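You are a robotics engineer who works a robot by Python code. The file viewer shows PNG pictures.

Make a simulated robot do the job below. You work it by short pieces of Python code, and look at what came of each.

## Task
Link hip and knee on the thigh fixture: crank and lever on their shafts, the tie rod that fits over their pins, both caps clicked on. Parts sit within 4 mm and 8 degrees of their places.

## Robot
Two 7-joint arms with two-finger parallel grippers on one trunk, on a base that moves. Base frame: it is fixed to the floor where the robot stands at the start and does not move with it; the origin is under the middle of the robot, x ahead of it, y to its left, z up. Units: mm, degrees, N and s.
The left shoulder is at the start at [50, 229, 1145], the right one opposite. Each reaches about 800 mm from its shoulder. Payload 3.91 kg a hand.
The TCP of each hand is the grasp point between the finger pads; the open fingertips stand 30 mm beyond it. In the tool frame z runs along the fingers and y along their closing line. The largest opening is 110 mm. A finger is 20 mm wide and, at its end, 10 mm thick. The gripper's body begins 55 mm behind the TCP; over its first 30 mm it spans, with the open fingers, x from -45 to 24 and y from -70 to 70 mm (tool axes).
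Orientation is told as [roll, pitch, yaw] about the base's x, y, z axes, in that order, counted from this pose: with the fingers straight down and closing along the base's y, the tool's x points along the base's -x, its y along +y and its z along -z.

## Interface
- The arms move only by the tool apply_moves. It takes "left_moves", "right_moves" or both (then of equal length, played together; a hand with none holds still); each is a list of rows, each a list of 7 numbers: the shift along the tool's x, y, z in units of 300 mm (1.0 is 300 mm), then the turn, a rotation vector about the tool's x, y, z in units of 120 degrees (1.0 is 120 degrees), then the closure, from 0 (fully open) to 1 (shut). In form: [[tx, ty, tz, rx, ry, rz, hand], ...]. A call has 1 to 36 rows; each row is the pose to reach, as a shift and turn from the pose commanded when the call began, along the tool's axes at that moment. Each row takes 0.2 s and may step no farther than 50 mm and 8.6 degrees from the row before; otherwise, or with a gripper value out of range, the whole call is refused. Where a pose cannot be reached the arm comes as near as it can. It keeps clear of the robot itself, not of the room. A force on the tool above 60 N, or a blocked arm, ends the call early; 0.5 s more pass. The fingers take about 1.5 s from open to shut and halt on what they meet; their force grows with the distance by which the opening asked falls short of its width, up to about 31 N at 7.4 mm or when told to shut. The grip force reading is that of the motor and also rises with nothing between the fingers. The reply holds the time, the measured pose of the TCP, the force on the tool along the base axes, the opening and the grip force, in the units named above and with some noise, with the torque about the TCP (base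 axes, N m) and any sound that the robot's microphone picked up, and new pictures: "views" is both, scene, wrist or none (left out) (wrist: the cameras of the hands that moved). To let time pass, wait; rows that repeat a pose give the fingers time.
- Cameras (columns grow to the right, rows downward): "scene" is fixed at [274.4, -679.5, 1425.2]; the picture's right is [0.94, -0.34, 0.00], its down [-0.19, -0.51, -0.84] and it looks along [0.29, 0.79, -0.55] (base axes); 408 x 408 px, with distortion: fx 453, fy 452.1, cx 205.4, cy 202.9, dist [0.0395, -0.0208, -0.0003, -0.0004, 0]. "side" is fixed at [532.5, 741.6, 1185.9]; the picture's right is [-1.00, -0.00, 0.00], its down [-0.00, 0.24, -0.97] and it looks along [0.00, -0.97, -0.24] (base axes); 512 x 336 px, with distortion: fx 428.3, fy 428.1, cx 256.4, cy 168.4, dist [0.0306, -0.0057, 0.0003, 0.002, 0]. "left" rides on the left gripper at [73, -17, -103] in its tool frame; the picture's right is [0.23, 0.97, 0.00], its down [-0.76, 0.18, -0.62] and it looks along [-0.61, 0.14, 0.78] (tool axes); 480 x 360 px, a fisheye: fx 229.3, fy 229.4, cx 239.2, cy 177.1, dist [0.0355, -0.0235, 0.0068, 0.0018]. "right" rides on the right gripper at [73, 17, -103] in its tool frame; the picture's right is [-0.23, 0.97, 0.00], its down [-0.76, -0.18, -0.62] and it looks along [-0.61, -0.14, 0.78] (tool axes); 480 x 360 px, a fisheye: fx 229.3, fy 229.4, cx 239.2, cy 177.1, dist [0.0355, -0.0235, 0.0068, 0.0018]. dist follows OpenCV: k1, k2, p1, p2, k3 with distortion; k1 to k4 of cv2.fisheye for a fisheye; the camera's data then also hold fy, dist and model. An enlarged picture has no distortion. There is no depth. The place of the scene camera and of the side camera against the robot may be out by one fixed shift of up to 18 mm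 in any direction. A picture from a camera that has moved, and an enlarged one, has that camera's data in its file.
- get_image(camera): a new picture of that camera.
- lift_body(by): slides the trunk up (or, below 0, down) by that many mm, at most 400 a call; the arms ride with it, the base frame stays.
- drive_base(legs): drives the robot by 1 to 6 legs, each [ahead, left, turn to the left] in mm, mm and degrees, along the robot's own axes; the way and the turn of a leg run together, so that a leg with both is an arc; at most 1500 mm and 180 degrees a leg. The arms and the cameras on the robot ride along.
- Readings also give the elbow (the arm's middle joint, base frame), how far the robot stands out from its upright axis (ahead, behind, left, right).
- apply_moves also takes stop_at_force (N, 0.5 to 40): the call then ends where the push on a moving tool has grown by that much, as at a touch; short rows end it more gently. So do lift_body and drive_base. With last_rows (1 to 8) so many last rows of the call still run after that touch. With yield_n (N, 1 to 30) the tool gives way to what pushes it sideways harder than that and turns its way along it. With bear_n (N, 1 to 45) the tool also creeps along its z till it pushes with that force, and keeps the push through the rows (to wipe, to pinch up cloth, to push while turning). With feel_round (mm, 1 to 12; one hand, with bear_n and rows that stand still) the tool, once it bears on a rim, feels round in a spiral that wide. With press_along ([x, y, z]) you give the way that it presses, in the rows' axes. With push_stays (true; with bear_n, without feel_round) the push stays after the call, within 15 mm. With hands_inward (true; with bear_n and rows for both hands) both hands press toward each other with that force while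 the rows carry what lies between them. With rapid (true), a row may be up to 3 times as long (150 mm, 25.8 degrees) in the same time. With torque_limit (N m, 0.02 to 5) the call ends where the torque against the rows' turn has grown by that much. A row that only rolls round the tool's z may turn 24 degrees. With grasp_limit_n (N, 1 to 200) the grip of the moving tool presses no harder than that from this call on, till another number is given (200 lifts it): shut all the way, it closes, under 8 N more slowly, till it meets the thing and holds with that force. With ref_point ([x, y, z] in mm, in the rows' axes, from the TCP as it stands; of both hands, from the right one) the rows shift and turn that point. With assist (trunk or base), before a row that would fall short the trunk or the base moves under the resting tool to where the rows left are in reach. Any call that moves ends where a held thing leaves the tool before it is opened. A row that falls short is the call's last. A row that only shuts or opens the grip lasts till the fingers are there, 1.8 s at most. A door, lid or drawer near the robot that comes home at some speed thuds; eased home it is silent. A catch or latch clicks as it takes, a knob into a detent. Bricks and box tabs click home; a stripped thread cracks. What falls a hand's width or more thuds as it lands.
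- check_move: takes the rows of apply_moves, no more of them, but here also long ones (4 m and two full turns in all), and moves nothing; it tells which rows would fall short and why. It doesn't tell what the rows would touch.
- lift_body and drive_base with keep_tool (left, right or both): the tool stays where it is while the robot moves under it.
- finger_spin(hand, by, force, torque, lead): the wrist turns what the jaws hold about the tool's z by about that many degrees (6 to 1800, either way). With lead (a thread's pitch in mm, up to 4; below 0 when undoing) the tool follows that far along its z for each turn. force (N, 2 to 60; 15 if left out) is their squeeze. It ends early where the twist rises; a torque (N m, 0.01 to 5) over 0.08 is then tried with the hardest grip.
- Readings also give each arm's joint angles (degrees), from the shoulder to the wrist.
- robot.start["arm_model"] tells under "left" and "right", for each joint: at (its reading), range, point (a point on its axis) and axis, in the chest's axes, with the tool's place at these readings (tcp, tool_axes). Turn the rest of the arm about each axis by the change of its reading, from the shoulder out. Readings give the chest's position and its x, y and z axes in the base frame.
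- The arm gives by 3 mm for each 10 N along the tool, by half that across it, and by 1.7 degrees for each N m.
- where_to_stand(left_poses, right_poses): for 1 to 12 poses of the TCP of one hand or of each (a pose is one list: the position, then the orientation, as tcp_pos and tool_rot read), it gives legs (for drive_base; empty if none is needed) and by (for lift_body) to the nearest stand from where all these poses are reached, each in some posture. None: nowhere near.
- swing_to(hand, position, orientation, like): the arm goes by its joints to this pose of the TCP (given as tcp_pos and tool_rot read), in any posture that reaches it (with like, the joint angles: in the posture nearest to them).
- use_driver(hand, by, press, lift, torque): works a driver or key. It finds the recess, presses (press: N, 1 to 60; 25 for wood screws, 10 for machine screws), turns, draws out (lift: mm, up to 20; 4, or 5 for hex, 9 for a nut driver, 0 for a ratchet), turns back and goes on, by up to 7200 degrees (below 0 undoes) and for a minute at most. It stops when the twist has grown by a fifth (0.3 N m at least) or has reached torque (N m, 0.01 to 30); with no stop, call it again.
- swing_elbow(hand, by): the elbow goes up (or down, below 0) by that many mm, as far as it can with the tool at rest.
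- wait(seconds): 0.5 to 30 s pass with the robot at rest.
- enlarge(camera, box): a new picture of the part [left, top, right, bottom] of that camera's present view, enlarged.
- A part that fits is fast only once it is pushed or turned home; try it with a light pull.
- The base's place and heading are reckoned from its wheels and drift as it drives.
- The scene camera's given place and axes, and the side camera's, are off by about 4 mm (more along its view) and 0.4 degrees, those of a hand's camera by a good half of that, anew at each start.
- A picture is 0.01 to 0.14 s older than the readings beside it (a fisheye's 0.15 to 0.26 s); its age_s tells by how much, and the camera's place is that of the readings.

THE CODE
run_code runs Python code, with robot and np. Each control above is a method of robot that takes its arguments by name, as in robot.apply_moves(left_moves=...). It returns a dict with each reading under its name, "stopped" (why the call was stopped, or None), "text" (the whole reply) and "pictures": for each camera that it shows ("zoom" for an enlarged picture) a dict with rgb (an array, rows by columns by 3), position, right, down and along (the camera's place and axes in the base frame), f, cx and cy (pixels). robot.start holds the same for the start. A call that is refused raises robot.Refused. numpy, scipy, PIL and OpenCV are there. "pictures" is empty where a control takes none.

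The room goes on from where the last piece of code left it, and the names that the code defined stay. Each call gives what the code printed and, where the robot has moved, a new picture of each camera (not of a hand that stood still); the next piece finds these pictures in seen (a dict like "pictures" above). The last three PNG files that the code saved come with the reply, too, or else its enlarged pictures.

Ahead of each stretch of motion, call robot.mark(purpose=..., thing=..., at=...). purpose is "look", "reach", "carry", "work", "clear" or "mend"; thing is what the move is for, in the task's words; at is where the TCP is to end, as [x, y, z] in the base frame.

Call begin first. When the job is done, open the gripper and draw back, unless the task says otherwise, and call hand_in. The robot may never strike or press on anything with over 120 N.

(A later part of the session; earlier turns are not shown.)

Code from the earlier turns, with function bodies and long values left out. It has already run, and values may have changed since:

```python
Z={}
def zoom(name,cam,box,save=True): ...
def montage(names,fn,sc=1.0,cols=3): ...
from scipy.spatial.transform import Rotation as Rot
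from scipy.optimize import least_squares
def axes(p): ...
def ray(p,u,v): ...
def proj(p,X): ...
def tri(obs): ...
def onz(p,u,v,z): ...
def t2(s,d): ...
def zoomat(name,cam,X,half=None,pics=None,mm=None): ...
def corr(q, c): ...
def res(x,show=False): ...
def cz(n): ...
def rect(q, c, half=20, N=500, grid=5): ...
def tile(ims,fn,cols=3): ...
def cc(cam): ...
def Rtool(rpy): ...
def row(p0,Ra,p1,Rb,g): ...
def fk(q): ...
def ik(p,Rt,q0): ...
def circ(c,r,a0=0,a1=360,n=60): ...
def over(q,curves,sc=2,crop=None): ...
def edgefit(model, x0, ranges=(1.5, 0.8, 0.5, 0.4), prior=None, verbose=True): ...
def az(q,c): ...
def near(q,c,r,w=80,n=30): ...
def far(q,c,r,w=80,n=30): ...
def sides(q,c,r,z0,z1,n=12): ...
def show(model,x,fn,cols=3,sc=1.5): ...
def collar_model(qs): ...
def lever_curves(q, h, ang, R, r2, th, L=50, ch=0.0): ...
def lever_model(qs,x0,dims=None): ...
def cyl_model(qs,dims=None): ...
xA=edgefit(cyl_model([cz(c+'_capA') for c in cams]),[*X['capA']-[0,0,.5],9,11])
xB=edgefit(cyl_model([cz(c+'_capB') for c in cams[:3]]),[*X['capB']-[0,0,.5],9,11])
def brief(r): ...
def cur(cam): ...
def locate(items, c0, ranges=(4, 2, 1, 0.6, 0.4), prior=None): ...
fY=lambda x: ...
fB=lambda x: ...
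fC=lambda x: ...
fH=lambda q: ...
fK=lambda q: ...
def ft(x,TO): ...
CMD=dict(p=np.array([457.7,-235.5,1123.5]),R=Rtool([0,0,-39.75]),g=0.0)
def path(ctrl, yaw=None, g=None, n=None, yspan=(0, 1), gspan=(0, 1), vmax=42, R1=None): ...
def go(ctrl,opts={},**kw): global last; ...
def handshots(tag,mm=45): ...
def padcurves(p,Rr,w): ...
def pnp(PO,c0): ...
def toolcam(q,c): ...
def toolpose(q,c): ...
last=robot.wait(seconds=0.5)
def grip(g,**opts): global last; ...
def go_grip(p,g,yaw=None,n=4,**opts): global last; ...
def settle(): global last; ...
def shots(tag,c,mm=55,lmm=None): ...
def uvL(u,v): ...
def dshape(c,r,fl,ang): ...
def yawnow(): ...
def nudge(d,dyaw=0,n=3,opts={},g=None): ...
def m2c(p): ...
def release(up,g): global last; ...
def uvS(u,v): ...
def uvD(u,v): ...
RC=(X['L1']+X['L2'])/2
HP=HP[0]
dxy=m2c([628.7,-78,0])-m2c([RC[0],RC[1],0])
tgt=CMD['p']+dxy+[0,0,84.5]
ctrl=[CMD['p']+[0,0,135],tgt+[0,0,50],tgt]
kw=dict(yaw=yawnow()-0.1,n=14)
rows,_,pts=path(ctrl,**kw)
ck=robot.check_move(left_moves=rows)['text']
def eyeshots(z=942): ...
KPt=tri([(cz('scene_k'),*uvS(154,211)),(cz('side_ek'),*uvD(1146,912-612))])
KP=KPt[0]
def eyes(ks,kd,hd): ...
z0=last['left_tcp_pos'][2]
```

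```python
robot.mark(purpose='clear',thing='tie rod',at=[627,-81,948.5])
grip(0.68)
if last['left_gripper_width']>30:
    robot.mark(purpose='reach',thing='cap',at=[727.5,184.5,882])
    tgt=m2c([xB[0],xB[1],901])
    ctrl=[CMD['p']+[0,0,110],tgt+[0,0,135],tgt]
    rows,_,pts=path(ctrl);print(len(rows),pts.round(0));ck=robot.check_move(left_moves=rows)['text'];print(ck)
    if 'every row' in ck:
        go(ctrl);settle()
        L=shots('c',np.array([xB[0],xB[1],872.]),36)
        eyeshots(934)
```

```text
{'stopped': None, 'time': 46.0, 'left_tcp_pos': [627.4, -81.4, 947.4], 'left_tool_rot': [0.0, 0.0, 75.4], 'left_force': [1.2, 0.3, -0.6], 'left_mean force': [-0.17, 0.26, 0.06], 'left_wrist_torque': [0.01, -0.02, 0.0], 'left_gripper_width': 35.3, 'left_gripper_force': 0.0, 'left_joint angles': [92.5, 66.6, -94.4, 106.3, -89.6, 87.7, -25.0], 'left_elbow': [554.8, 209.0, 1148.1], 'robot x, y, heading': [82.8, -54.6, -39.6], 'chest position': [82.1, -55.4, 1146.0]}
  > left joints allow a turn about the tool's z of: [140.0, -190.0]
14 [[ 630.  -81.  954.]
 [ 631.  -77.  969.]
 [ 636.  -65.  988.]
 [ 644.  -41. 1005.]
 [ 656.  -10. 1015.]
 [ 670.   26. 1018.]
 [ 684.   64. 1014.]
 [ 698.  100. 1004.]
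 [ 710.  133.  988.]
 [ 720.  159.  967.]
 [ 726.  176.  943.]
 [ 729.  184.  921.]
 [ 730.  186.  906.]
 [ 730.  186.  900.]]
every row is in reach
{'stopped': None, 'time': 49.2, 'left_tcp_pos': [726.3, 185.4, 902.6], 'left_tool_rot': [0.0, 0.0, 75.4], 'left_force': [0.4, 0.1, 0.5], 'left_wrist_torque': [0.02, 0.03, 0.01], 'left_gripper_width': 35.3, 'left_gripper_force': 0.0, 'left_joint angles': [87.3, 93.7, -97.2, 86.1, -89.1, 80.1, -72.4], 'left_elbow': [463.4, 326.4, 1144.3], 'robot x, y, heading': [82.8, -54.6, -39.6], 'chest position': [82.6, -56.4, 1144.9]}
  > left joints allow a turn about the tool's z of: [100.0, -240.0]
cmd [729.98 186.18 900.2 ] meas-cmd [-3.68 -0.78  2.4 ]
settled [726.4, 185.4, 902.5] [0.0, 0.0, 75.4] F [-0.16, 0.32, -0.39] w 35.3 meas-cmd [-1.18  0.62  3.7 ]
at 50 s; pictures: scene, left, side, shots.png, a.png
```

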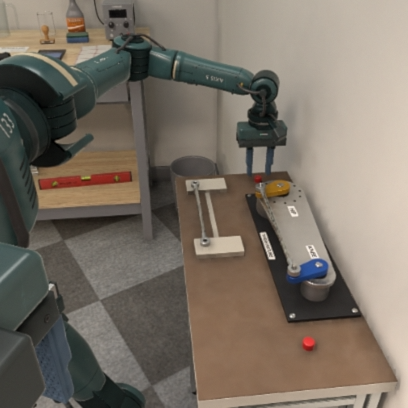

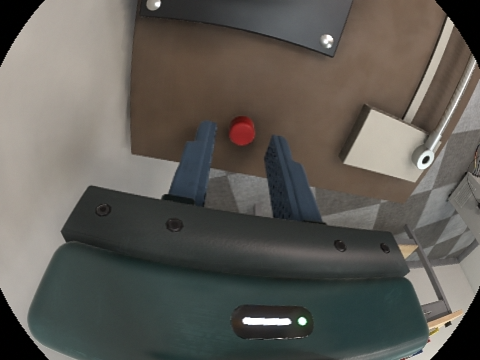

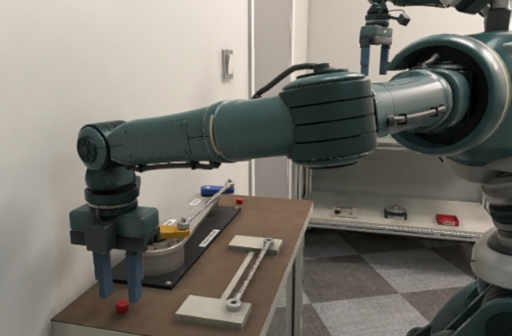

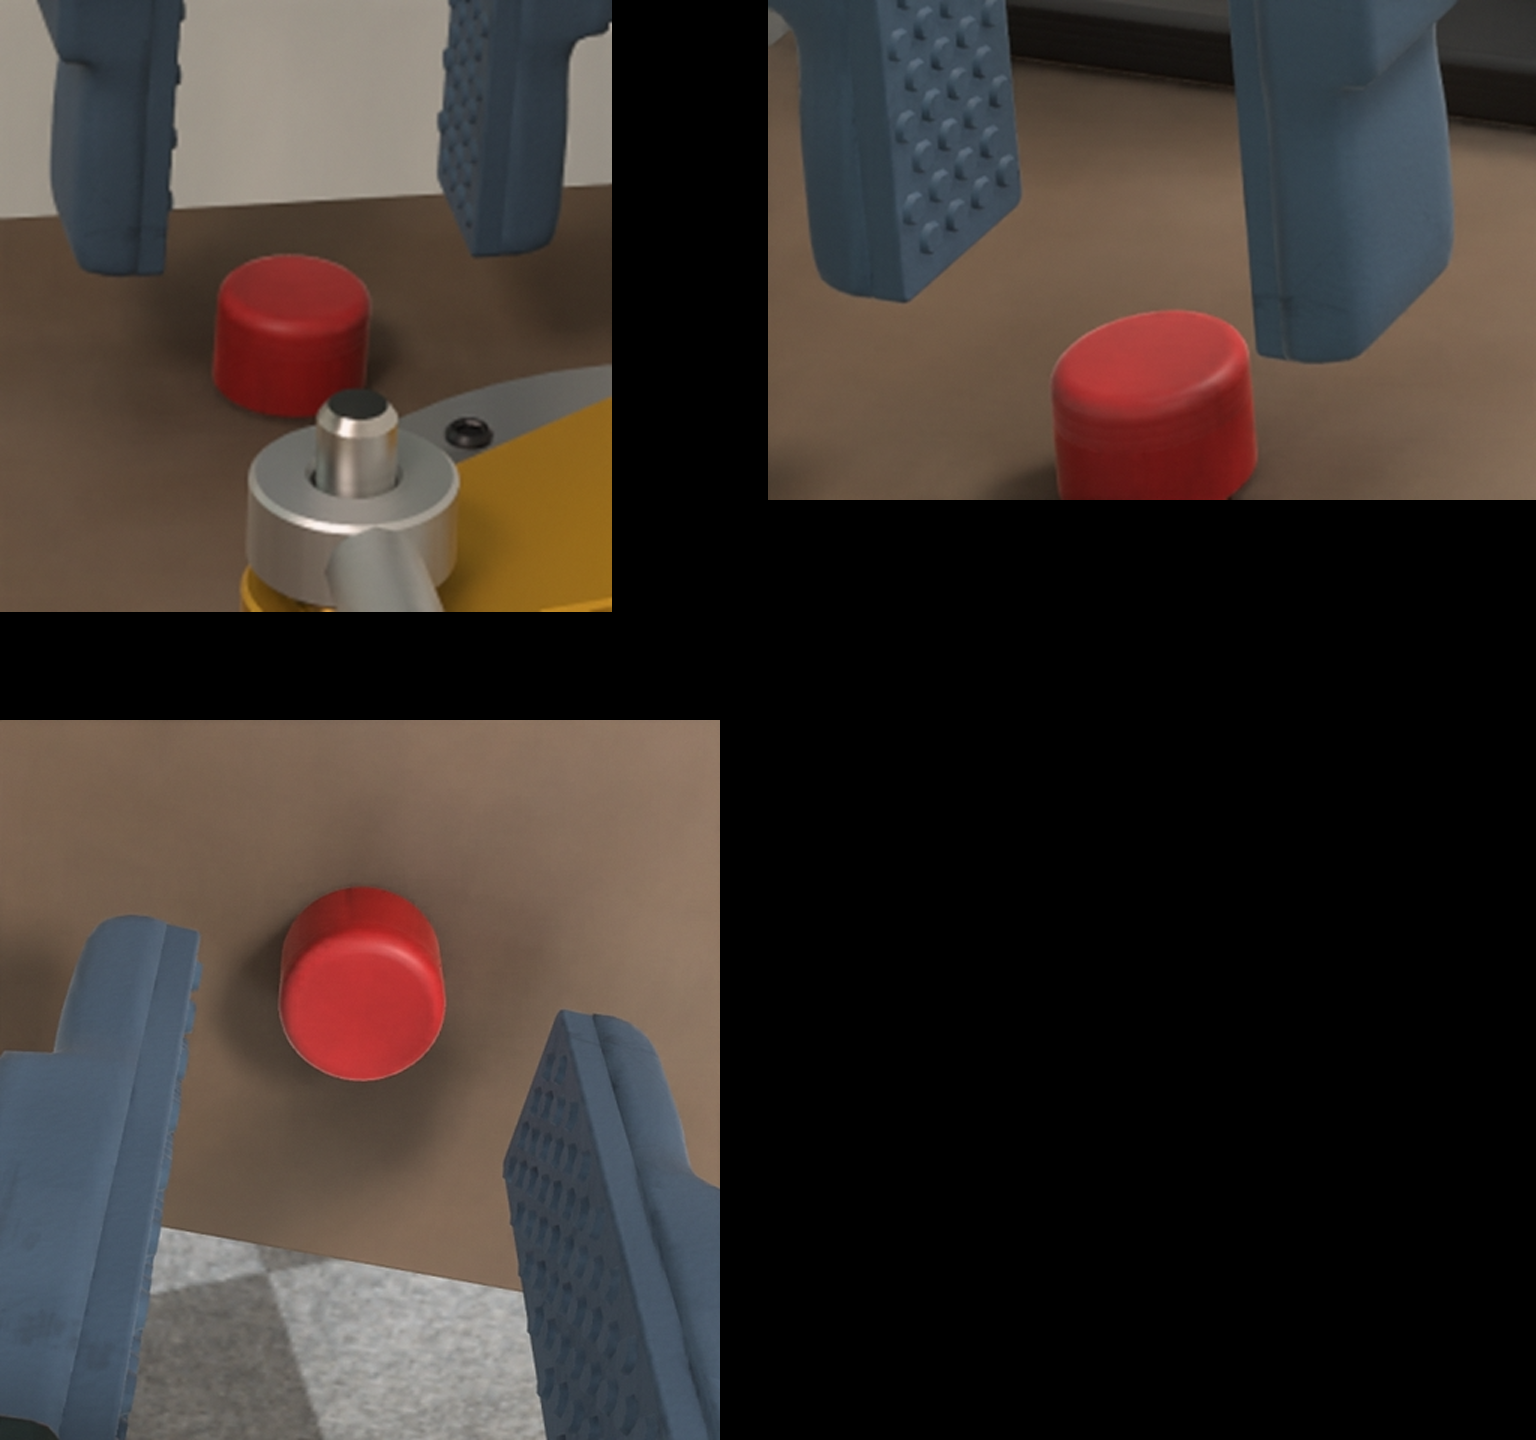

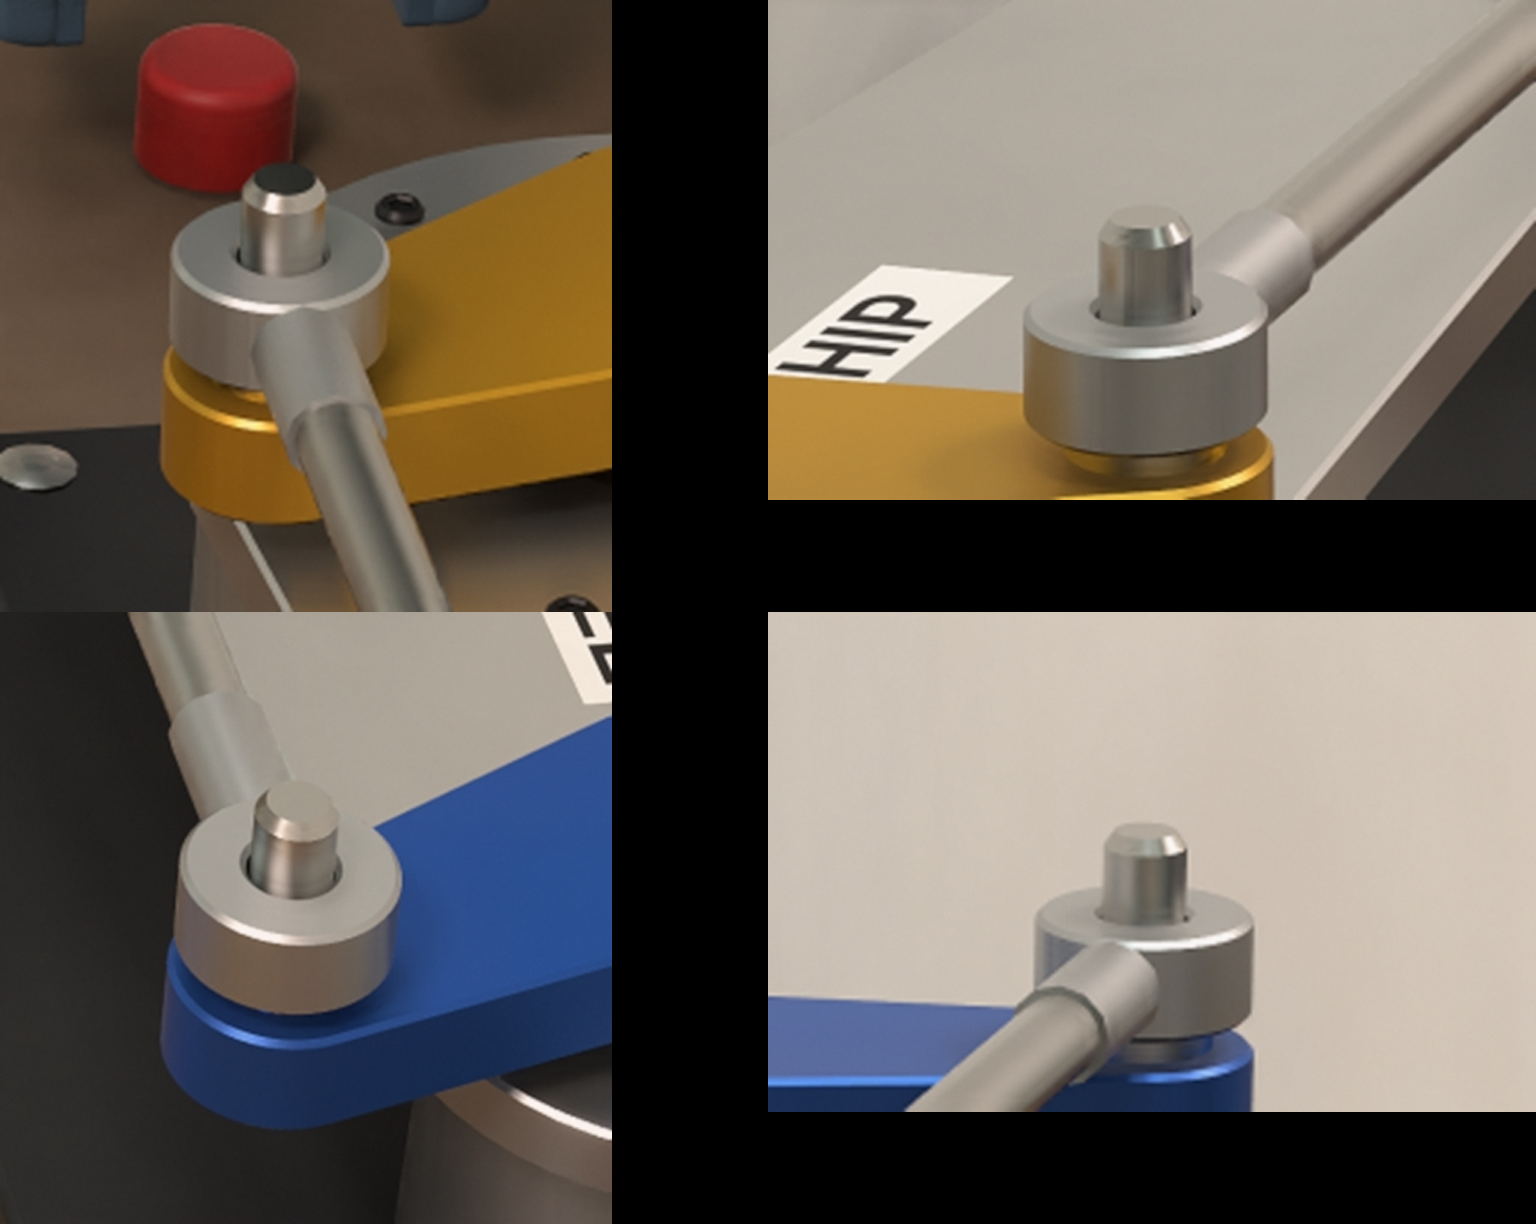

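```python
HP,e=tri([(cz('scene_eh'),*uvS(285,178)),(cz('side_eh'),*uvD(1143.5,215))]);print('HP',HP,e[0])
HE_,e=tri([(cz('scene_eh'),*uvS(281,252)),(cz('side_eh'),*uvD(1145.5,309))]);print('hip eye',HE_,e[0])
KP,e=tri([(cz('scene_ek'),*uvS(298,801.5-612)),(cz('side_ek'),*uvD(1146,830-612))]);print('KP',KP,e[0])
KE_,e=tri([(cz('scene_ek'),*uvS(291,866-612)),(cz('side_ek'),*uvD(1144,912-612))]);print('knee eye',KE_,e[0])
w=35.3/2+.9
T_=[(cz('scene_c'),(10,w,30),uvS(164,273)),(cz('scene_c'),(10,-w,30),uvS(473,257)),(cz('side_c'),(-10,-w,30),uvD(906,303)),(cz('side_c'),(10,-w,30),uvD(1022,203)),(cz('side_c'),(-10,w,30),uvD(1257,355))]
s=least_squares(ft,[*xB[:2],902,76],args=(T_,));print(s.x,s.fun)
d=np.r_[xB[:2],882.3]-s.x[:3];print(d)
if np.abs(d[:2]).max()<3 and np.abs(s.fun).max()<1:
    go_grip(CMD['p']+d,1.0)
    L=shots('c',np.array([xB[0],xB[1],865.]),36)
```

```text
HP [659.75  48.4  940.07] [ 0.03 -0.    0.02]
hip eye [659.97  48.57 931.52] [ 0.09 -0.01  0.06]
KP [ 596.8  -205.    939.61] [ 0.05 -0.    0.03]
knee eye [ 597.08 -205.01  931.38] [-0.  0. -0.]
[726.23 190.76 901.23  76.27] [-0.37  0.29 -0.05  0.07 -0.47  0.14 -0.14 -0.54  0.17  0.07]
[ -0.14  -0.48 -18.93]
{'stopped': None, 'time': 51.5, 'left_tcp_pos': [726.7, 184.5, 882.4], 'left_tool_rot': [0.0, 0.0, 75.4], 'left_force': [-0.3, 0.5, 0.2], 'left_wrist_torque': [0.02, -0.03, 0.0], 'left_gripper_width': 17.3, 'left_gripper_force': 31.2, 'left_joint angles': [85.3, 92.8, -98.8, 85.5, -88.7, 76.6, -72.2], 'left_elbow': [468.9, 323.0, 1138.6], 'robot x, y, heading': [82.8, -54.6, -39.6], 'chest position': [82.7, -56.4, 1144.9]}
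  > left joints allow a turn about the tool's z of: [100.0, -240.0]
meas-cmd [-0.74  0.2   2.53]
at 52 s; pictures: scene, left, side, shots.png
```

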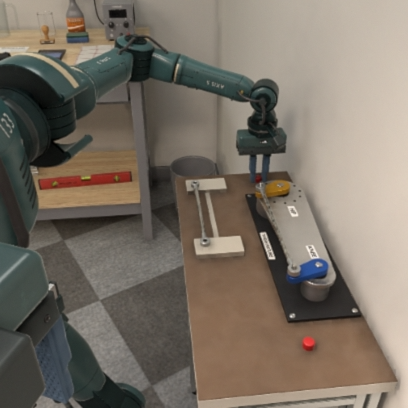

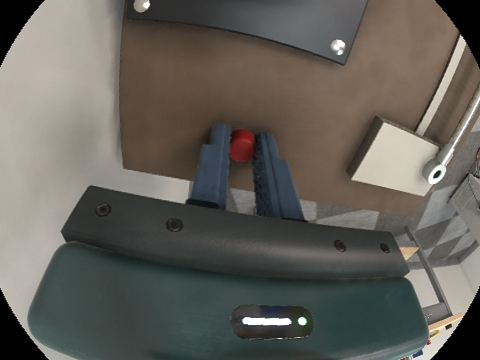

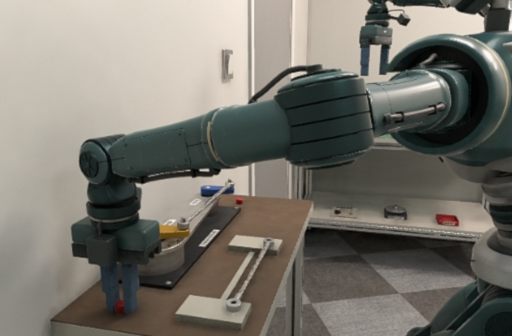

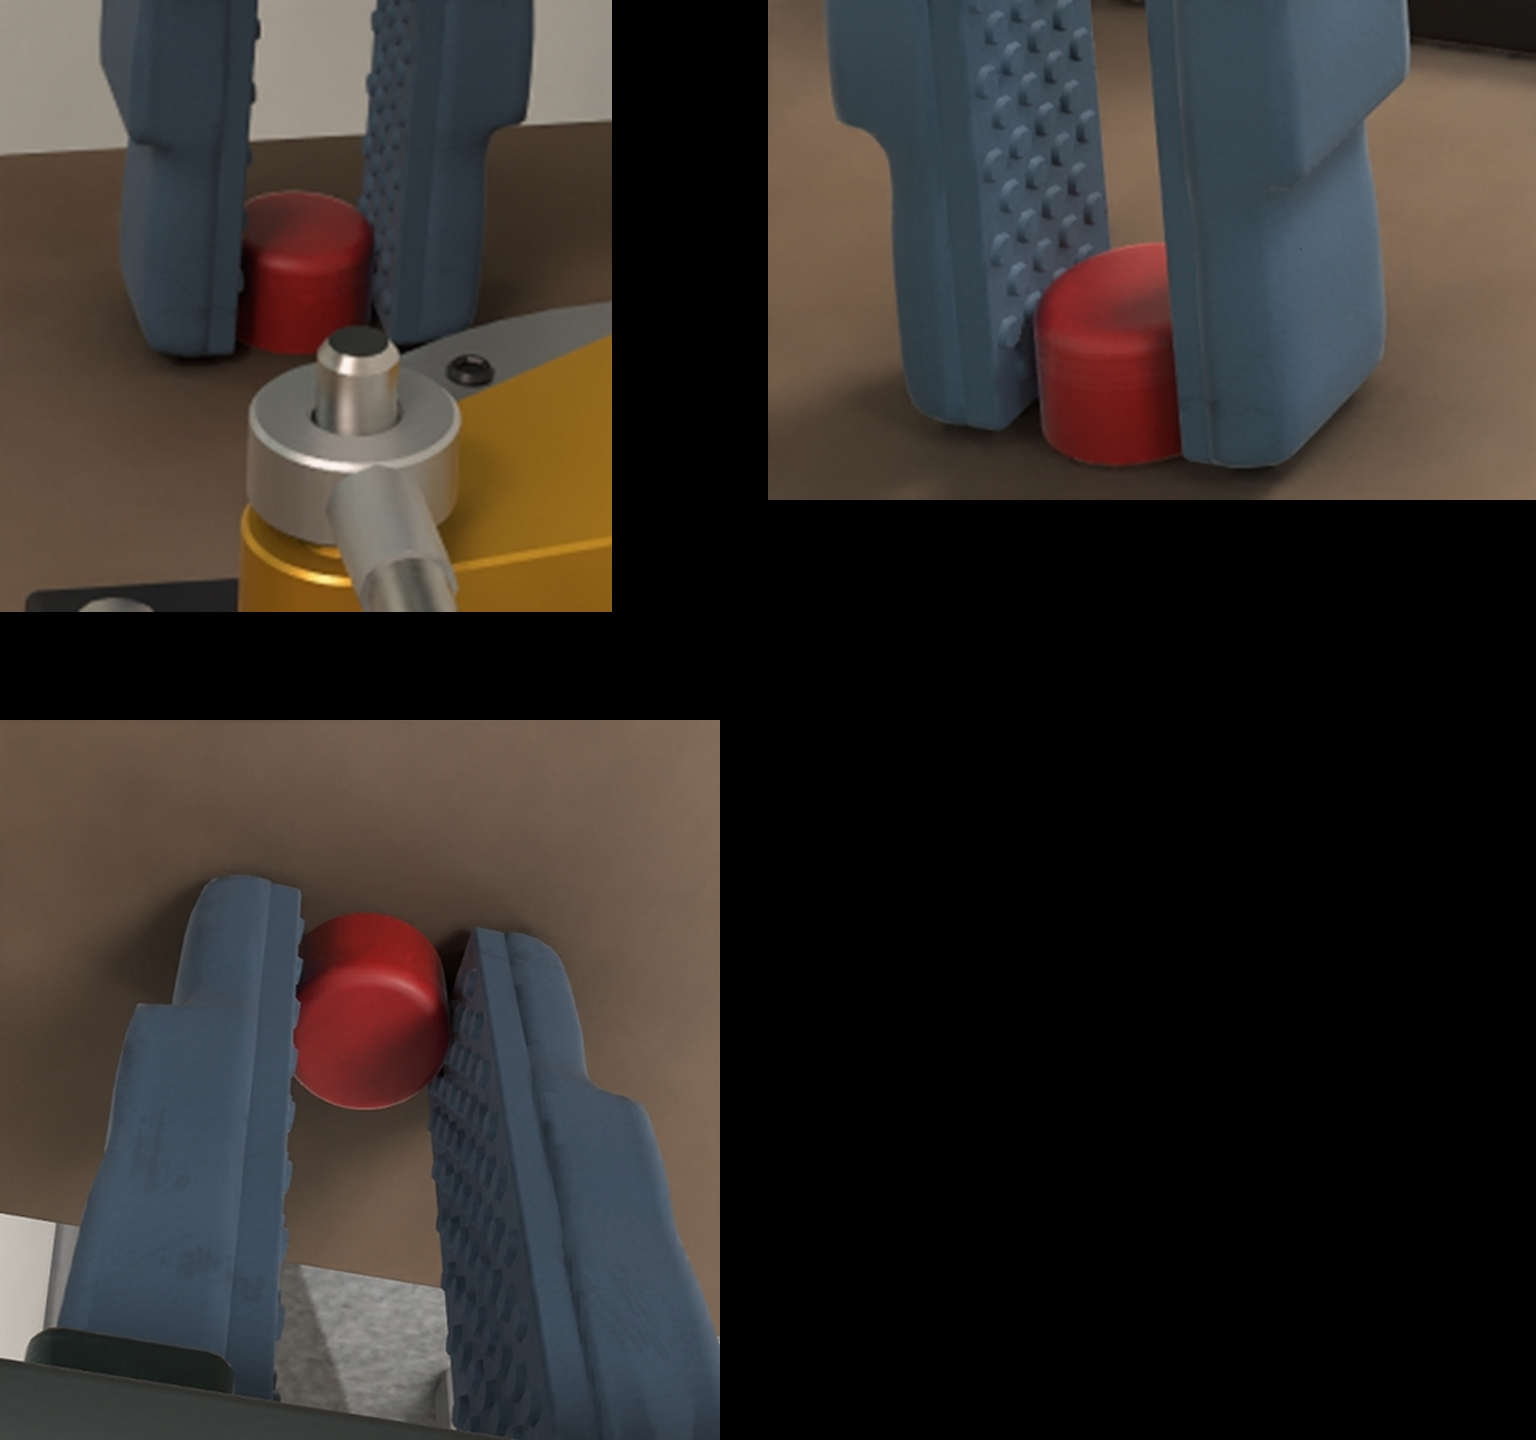

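```python
def cap_model(qs,Rr=np.eye(3)):
    def m(x):
        o=[]
        for q in qs:
            for cv in(near(q,[x[0],x[1],x[2]],8.86,55),far(q,[x[0],x[1],x[2]+11.87],8.86,45)):
                o.append((q,(cv-x[:3])@Rr.T+x[:3]))
            for cv in sides(q,x,8.95,x[2]+2,x[2]+9,6): o.append((q,(cv-x[:3])@Rr.T+x[:3]))
        return o
    return m
cg=edgefit(cap_model([cz('scene_c'),cz('side_c')]),[xB[0],xB[1],850.1],ranges=(.8,.5,.4))
robot.mark(purpose='carry',thing='cap',at=[659,44,963])
RT=Rot.from_rotvec(np.radians(-1.4)*np.array([-np.sin(np.radians(4)),np.cos(np.radians(4)),0])).as_matrix()
Rup=CMD['R'].copy()
tgt=CMD['p']+m2c([HP[0]-0.85,HP[1],944])-m2c(cg)
ctrl=[CMD['p']+[0,0,135],tgt+[0,0,45],tgt];kw=dict(R1=RT@Rup,n=11)
rows,_,pts=path(ctrl,**kw);print(pts.round(0));ck=robot.check_move(left_moves=rows)['text'];print(ck)
if 'every row' in ck:
    go(ctrl,**kw);settle()
    L=shots('c',HP+[0,0,6],30)
    m=cap_model([cz('scene_c'),cz('side_c')],RT);cb=edgefit(m,[HP[0],HP[1],944]);print(cb-HP);tile(show(m,cb,None)+[over(Z['left_c'],[],1.5)],'shots.png',2)
```

```text
fit [726.49 190.49 850.22] med 0.075 used 0.72
[[ 730.  186.  887.]
 [ 729.  184.  902.]
 [ 727.  180.  925.]
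 [ 722.  169.  950.]
 [ 713.  151.  974.]
 [ 701.  126.  991.]
 [ 687.   99. 1000.]
 [ 675.   73. 1000.]
 [ 665.   54.  992.]
 [ 661.   46.  981.]
 [ 661.   45.  975.]]
every row is in reach
{'stopped': None, 'time': 54.3, 'left_tcp_pos': [658.2, 44.0, 975.0], 'left_tool_rot': [-1.5, -0.3, 75.6], 'left_force': [0.1, -0.6, 0.3], 'left_wrist_torque': [0.02, -0.01, -0.04], 'left_gripper_width': 17.2, 'left_gripper_force': 31.2, 'left_joint angles': [88.1, 86.4, -85.0, 108.6, -90.4, 92.2, -42.4], 'left_elbow': [495.9, 300.2, 1151.0], 'robot x, y, heading': [82.8, -54.6, -39.6], 'chest position': [82.6, -55.8, 1147.9]}
  > left joints allow a turn about the tool's z of: [130.0, -210.0]
cmd [660.92  44.77 975.05] meas-cmd [-2.72 -0.77 -0.05]
settled [658.2, 43.9, 975.3] [-1.5, -0.3, 75.5] F [-0.25, 0.29, -0.17] w 17.2 meas-cmd [-0.32  0.53  1.65]
fit [659.4   48.31 942.88] med 0.149 used 0.83
[-0.35 -0.09  2.81]
at 55 s; pictures: scene, left, side, shots.png
```

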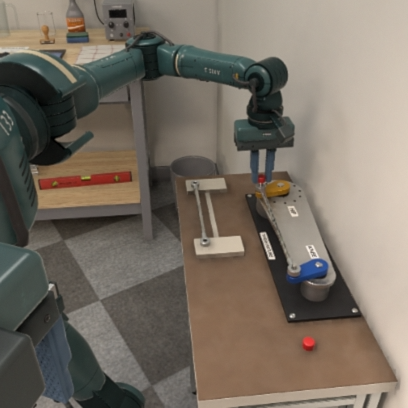

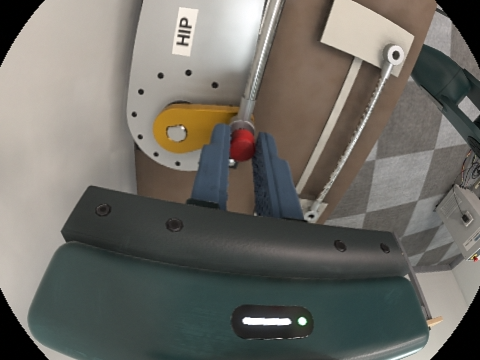

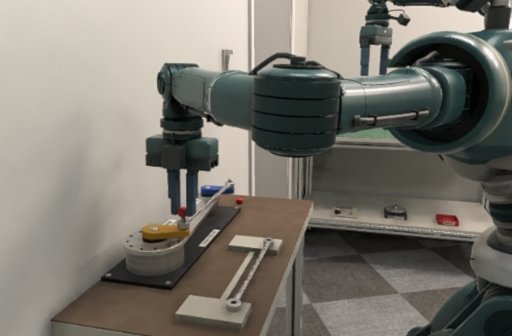

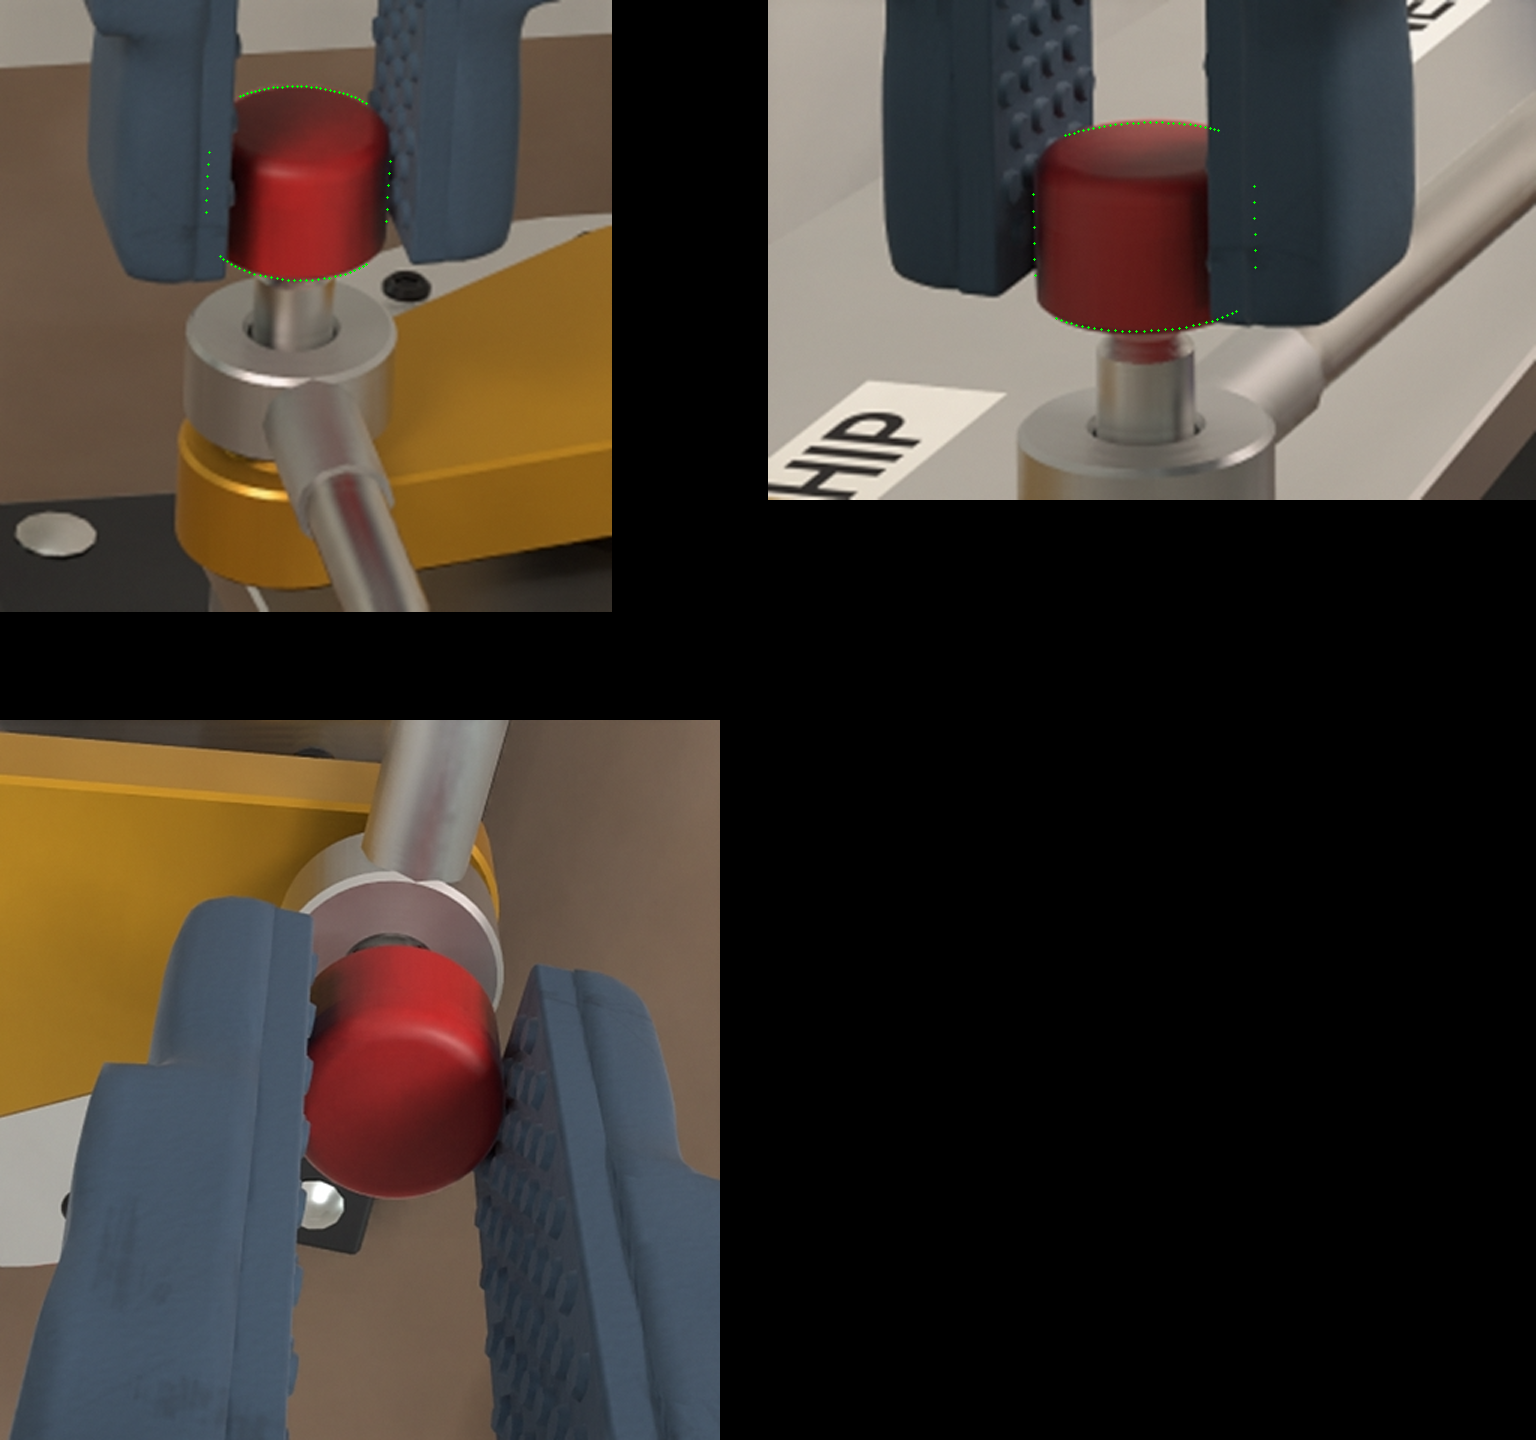

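```python
robot.mark(purpose='work',thing='cap',at=[658.8,44,964])
z0=last['left_tcp_pos'][2]
ax=CMD['R'][:,2]
go([CMD['p']+[0.28,0.09,0]+ax*2,CMD['p']+[0.28,0.09,0]+ax*15.5],n=8,opts=dict(stop_at_force=22));print('down',z0-last['left_tcp_pos'][2])
L=shots('c',HP+[0,0,2],30)
m=cap_model([cz('scene_c'),cz('side_c')],RT);cb=edgefit(m,[HP[0],HP[1],942.9-(z0-last['left_tcp_pos'][2])]);print(cb-HP,cb-HE_)
```

```text
{'stopped': None, 'time': 56.6, 'left_tcp_pos': [657.8, 42.8, 963.8], 'left_tool_rot': [-1.5, -0.3, 75.5], 'left_force': [-1.9, -0.4, 9.1], 'left_wrist_torque': [0.03, -0.01, -0.02], 'left_gripper_width': 17.2, 'left_gripper_force': 31.0, 'left_joint angles': [86.7, 86.5, -85.7, 108.6, -91.2, 90.2, -42.5], 'left_elbow': [495.4, 298.1, 1146.8], 'robot x, y, heading': [82.7, -54.6, -39.6], 'chest position': [80.8, -55.8, 1147.8]}
  > left joints allow a turn about the tool's z of: [130.0, -210.0]
  > heard: snap
cmd [661.58  44.88 959.55] meas-cmd [-3.78 -2.08  4.25]
down 11.5
fit [659.9   48.33 932.24] med 0.083 used 0.77
[ 0.15 -0.07 -7.83] [-0.07 -0.24  0.72]
at 57 s; pictures: scene, left, side, shots.png
```

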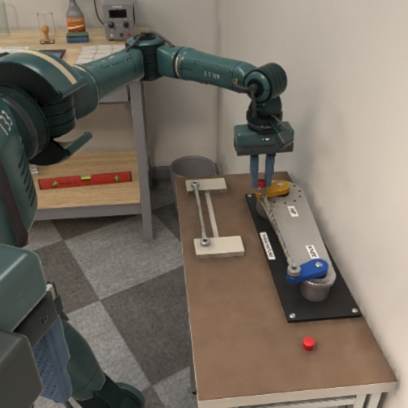

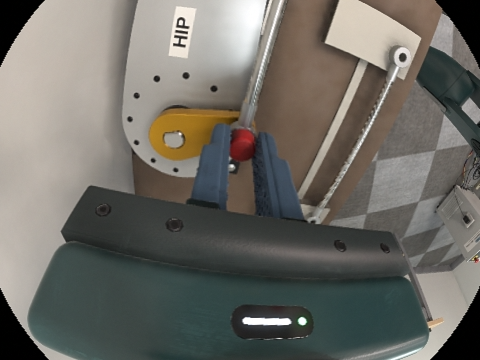

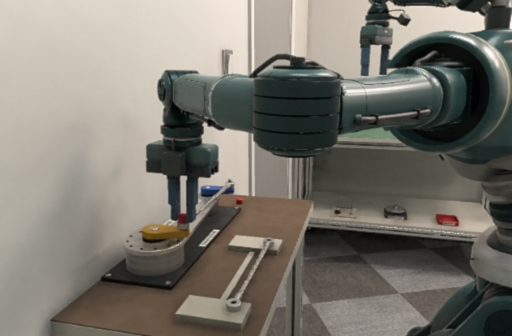

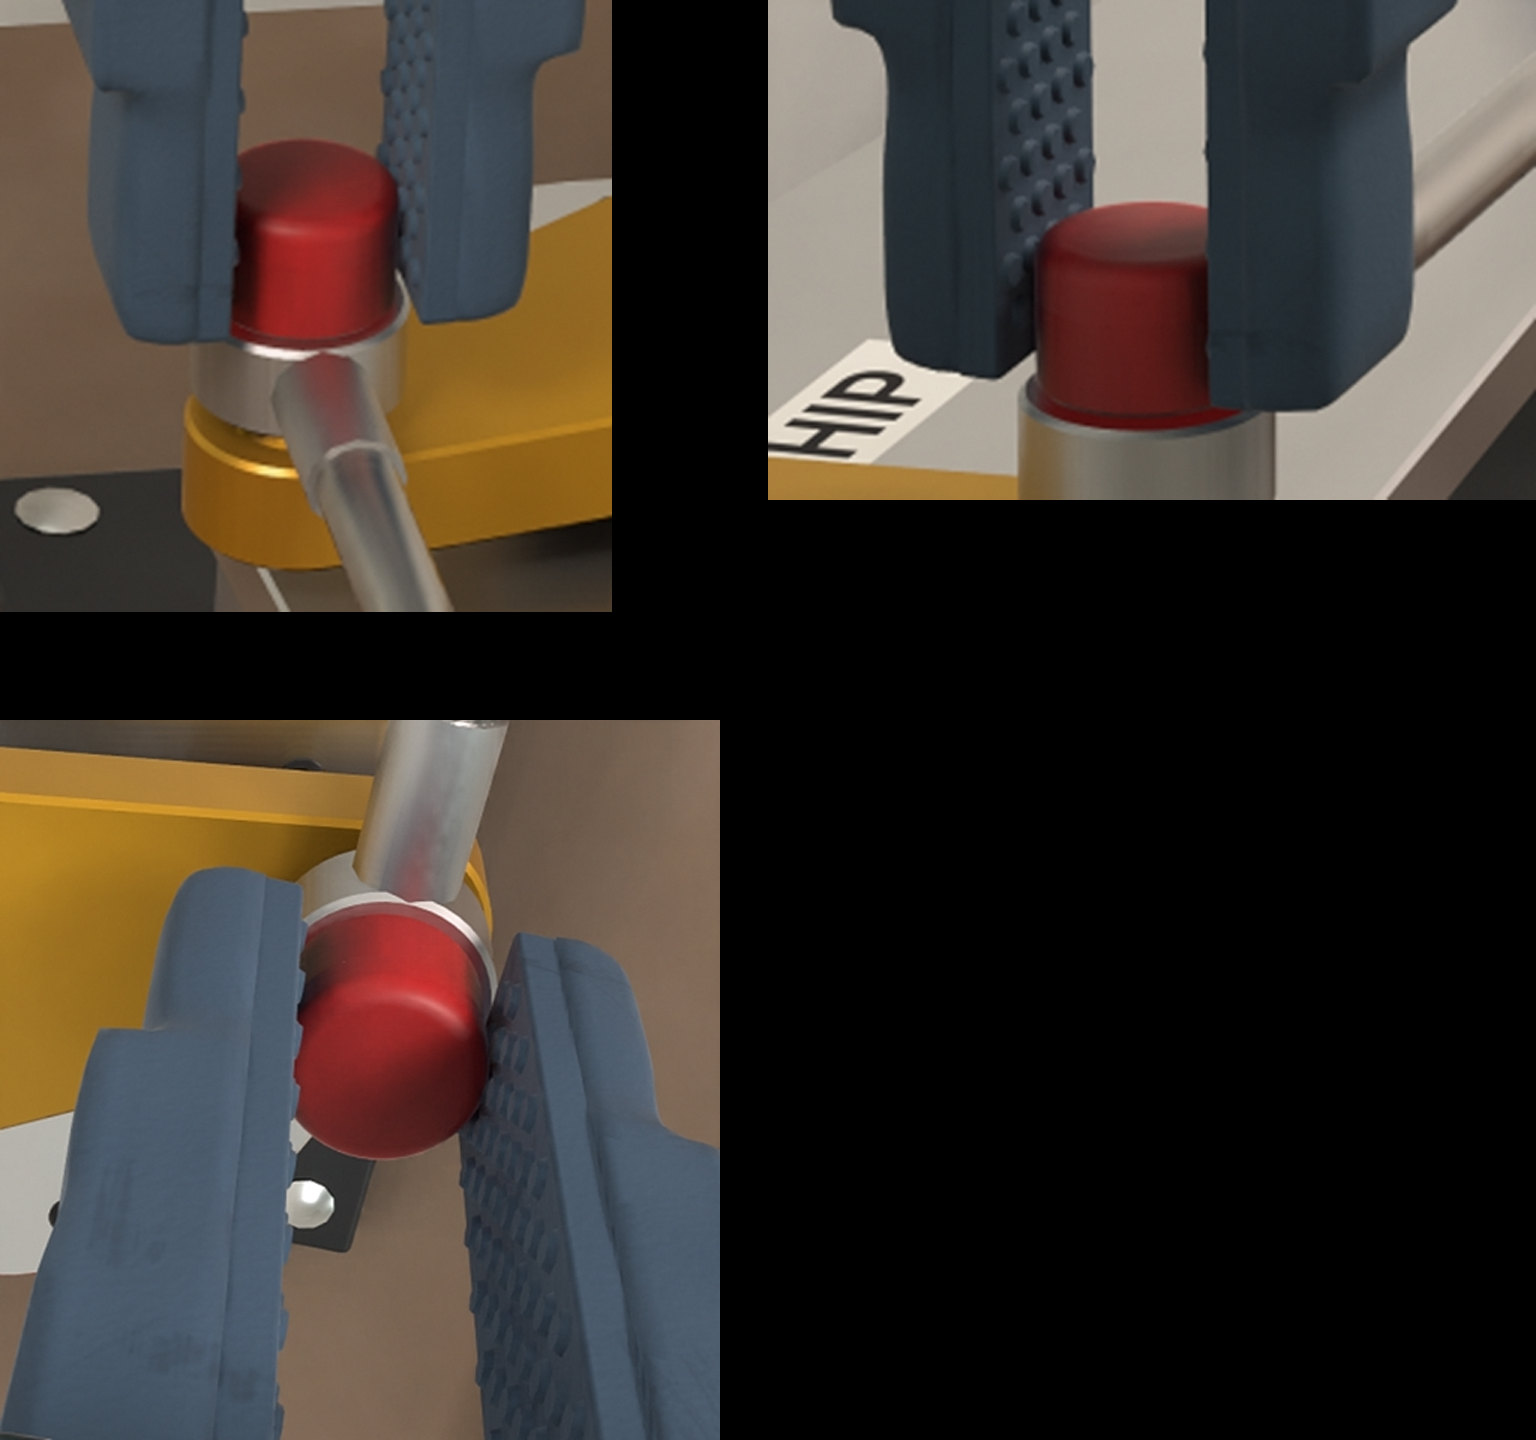

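```python
before=[Z['scene_c']['rgb'].copy(),Z['side_c']['rgb'].copy()]
go([CMD['p']-ax*6.5],n=4,opts={})
L=shots('c',HP+[0,0,2],30)
tile(before+[Z['scene_c']['rgb'],Z['side_c']['rgb']],'shots.png',2)
```

```text
{'stopped': None, 'time': 57.7, 'left_tcp_pos': [658.4, 44.0, 965.5], 'left_tool_rot': [-1.4, -0.2, 75.4], 'left_force': [0.4, -0.1, -2.0], 'left_wrist_torque': [-0.03, -0.03, -0.02], 'left_gripper_width': 17.2, 'left_gripper_force': 30.9, 'left_joint angles': [86.9, 86.5, -85.3, 108.5, -90.9, 90.8, -42.6], 'left_elbow': [495.4, 298.1, 1146.8], 'robot x, y, heading': [82.8, -54.6, -39.6], 'chest position': [84.3, -55.7, 1148.0]}
  > left joints allow a turn about the tool's z of: [130.0, -210.0]
cmd [661.42  44.87 966.05] meas-cmd [-3.02 -0.87 -0.55]
at 58 s; pictures: scene, side, shots.png
```

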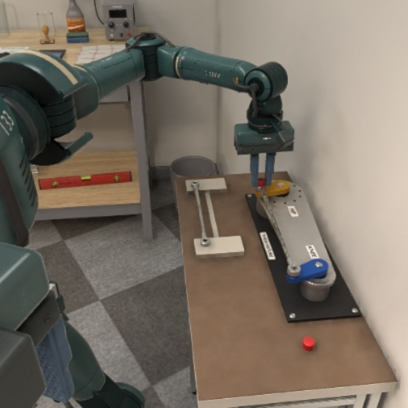

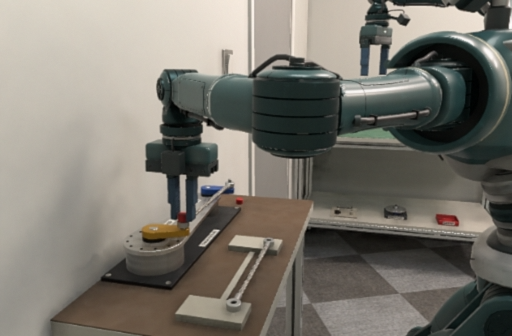

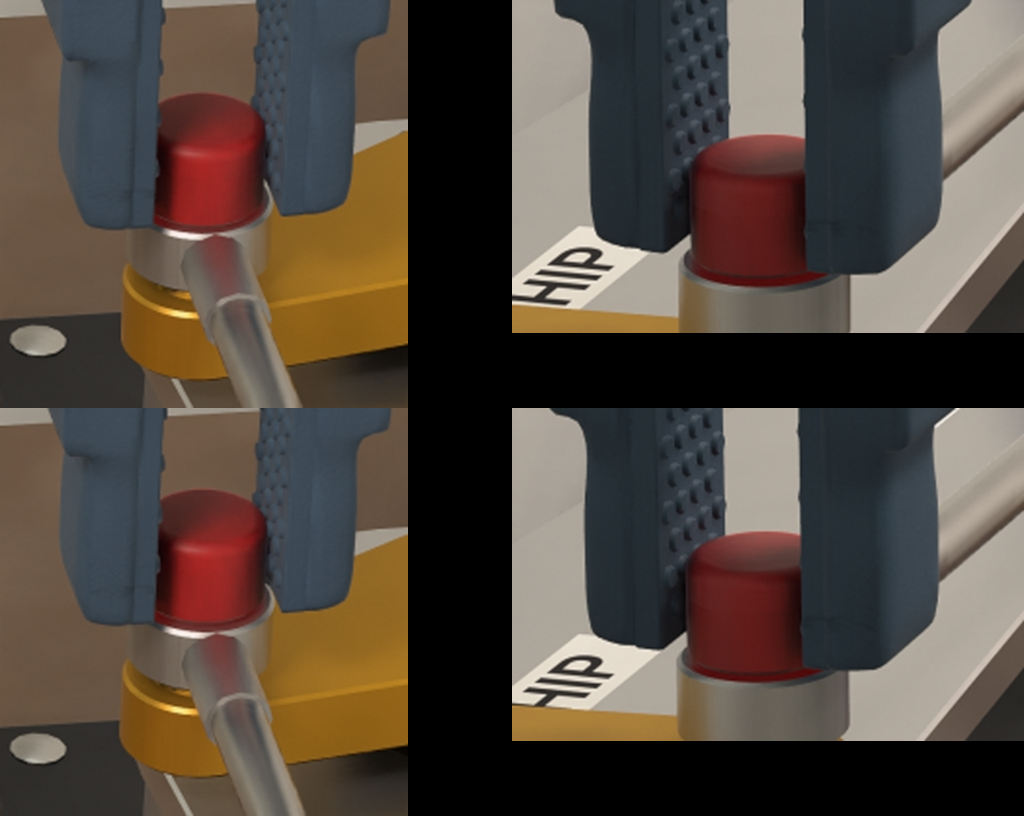

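```python
robot.mark(purpose='clear',thing='cap',at=[658,43.5,963])
release(-3.5,0.68)
if last['left_gripper_width']>30:
    robot.mark(purpose='reach',thing='cap',at=[576,-297,882])
    tgt=m2c([xA[0],xA[1],901])
    ctrl=[CMD['p']+[0,0,70],tgt+[0,-5,165],tgt];kw=dict(R1=Rup)
    rows,_,pts=path(ctrl,**kw);print(len(rows),pts.round(0));ck=robot.check_move(left_moves=rows)['text'];print(ck)
    nearpin=np.linalg.norm(pts[:,:2]-KP[:2],axis=1)<45;print('tips over knee pin',pts[nearpin,2].min()-30-KP[2])
    if 'every row' in ck and pts[nearpin,2].min()-30-KP[2]>15:
        go(ctrl,**kw);settle()
        L=shots('c',np.array([xA[0],xA[1],872.]),36)
```

```text
{'stopped': None, 'time': 58.8, 'left_tcp_pos': [658.7, 44.1, 963.0], 'left_tool_rot': [-1.5, -0.2, 75.4], 'left_force': [-0.9, -0.5, -0.3], 'left_wrist_torque': [-0.04, -0.02, -0.02], 'left_gripper_width': 35.3, 'left_gripper_force': 0.0, 'left_joint angles': [86.5, 86.4, -85.5, 108.4, -91.1, 90.3, -42.7], 'left_elbow': [497.7, 300.4, 1149.5], 'robot x, y, heading': [82.8, -54.6, -39.6], 'chest position': [84.0, -55.6, 1148.1]}
  > left joints allow a turn about the tool's z of: [130.0, -210.0]
16 [[ 661.   44.  967.]
 [ 660.   38.  979.]
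 [ 656.   22.  992.]
 [ 650.   -3. 1003.]
 [ 643.  -34. 1012.]
 [ 634.  -69. 1018.]
 [ 625. -107. 1020.]
 [ 616. -146. 1018.]
 [ 606. -185. 1012.]
 [ 598. -222. 1001.]
 [ 590. -253.  985.]
 [ 584. -277.  963.]
 [ 581. -291.  939.]
 [ 579. -296.  919.]
 [ 579. -297.  905.]
 [ 579. -297.  900.]]
every row is in reach
tips over knee pin 31.662095005359788
{'stopped': None, 'time': 62.4, 'left_tcp_pos': [575.8, -296.5, 901.2], 'left_tool_rot': [-0.3, 0.1, 75.5], 'left_force': [-0.8, 0.0, -0.4], 'left_wrist_torque': [0.01, -0.04, 0.02], 'left_gripper_width': 35.3, 'left_gripper_force': 0.0, 'left_joint angles': [81.9, 27.2, -87.8, 79.0, -97.1, 87.0, -12.9], 'left_elbow': [564.0, -2.0, 1106.6], 'robot x, y, heading': [82.8, -54.6, -39.6], 'chest position': [84.1, -55.6, 1148.0]}
  > left joints allow a turn about the tool's z of: [150.0, -180.0]
cmd [ 578.87 -297.14  900.2 ] meas-cmd [-3.07  0.64  1.  ]
settled [575.8, -296.4, 901.0] [-0.3, 0.1, 75.5] F [0.08, -0.01, 0.24] w 35.3 meas-cmd [-0.67  2.14  2.2 ]
at 63 s; pictures: scene, left, side, shots.png
```

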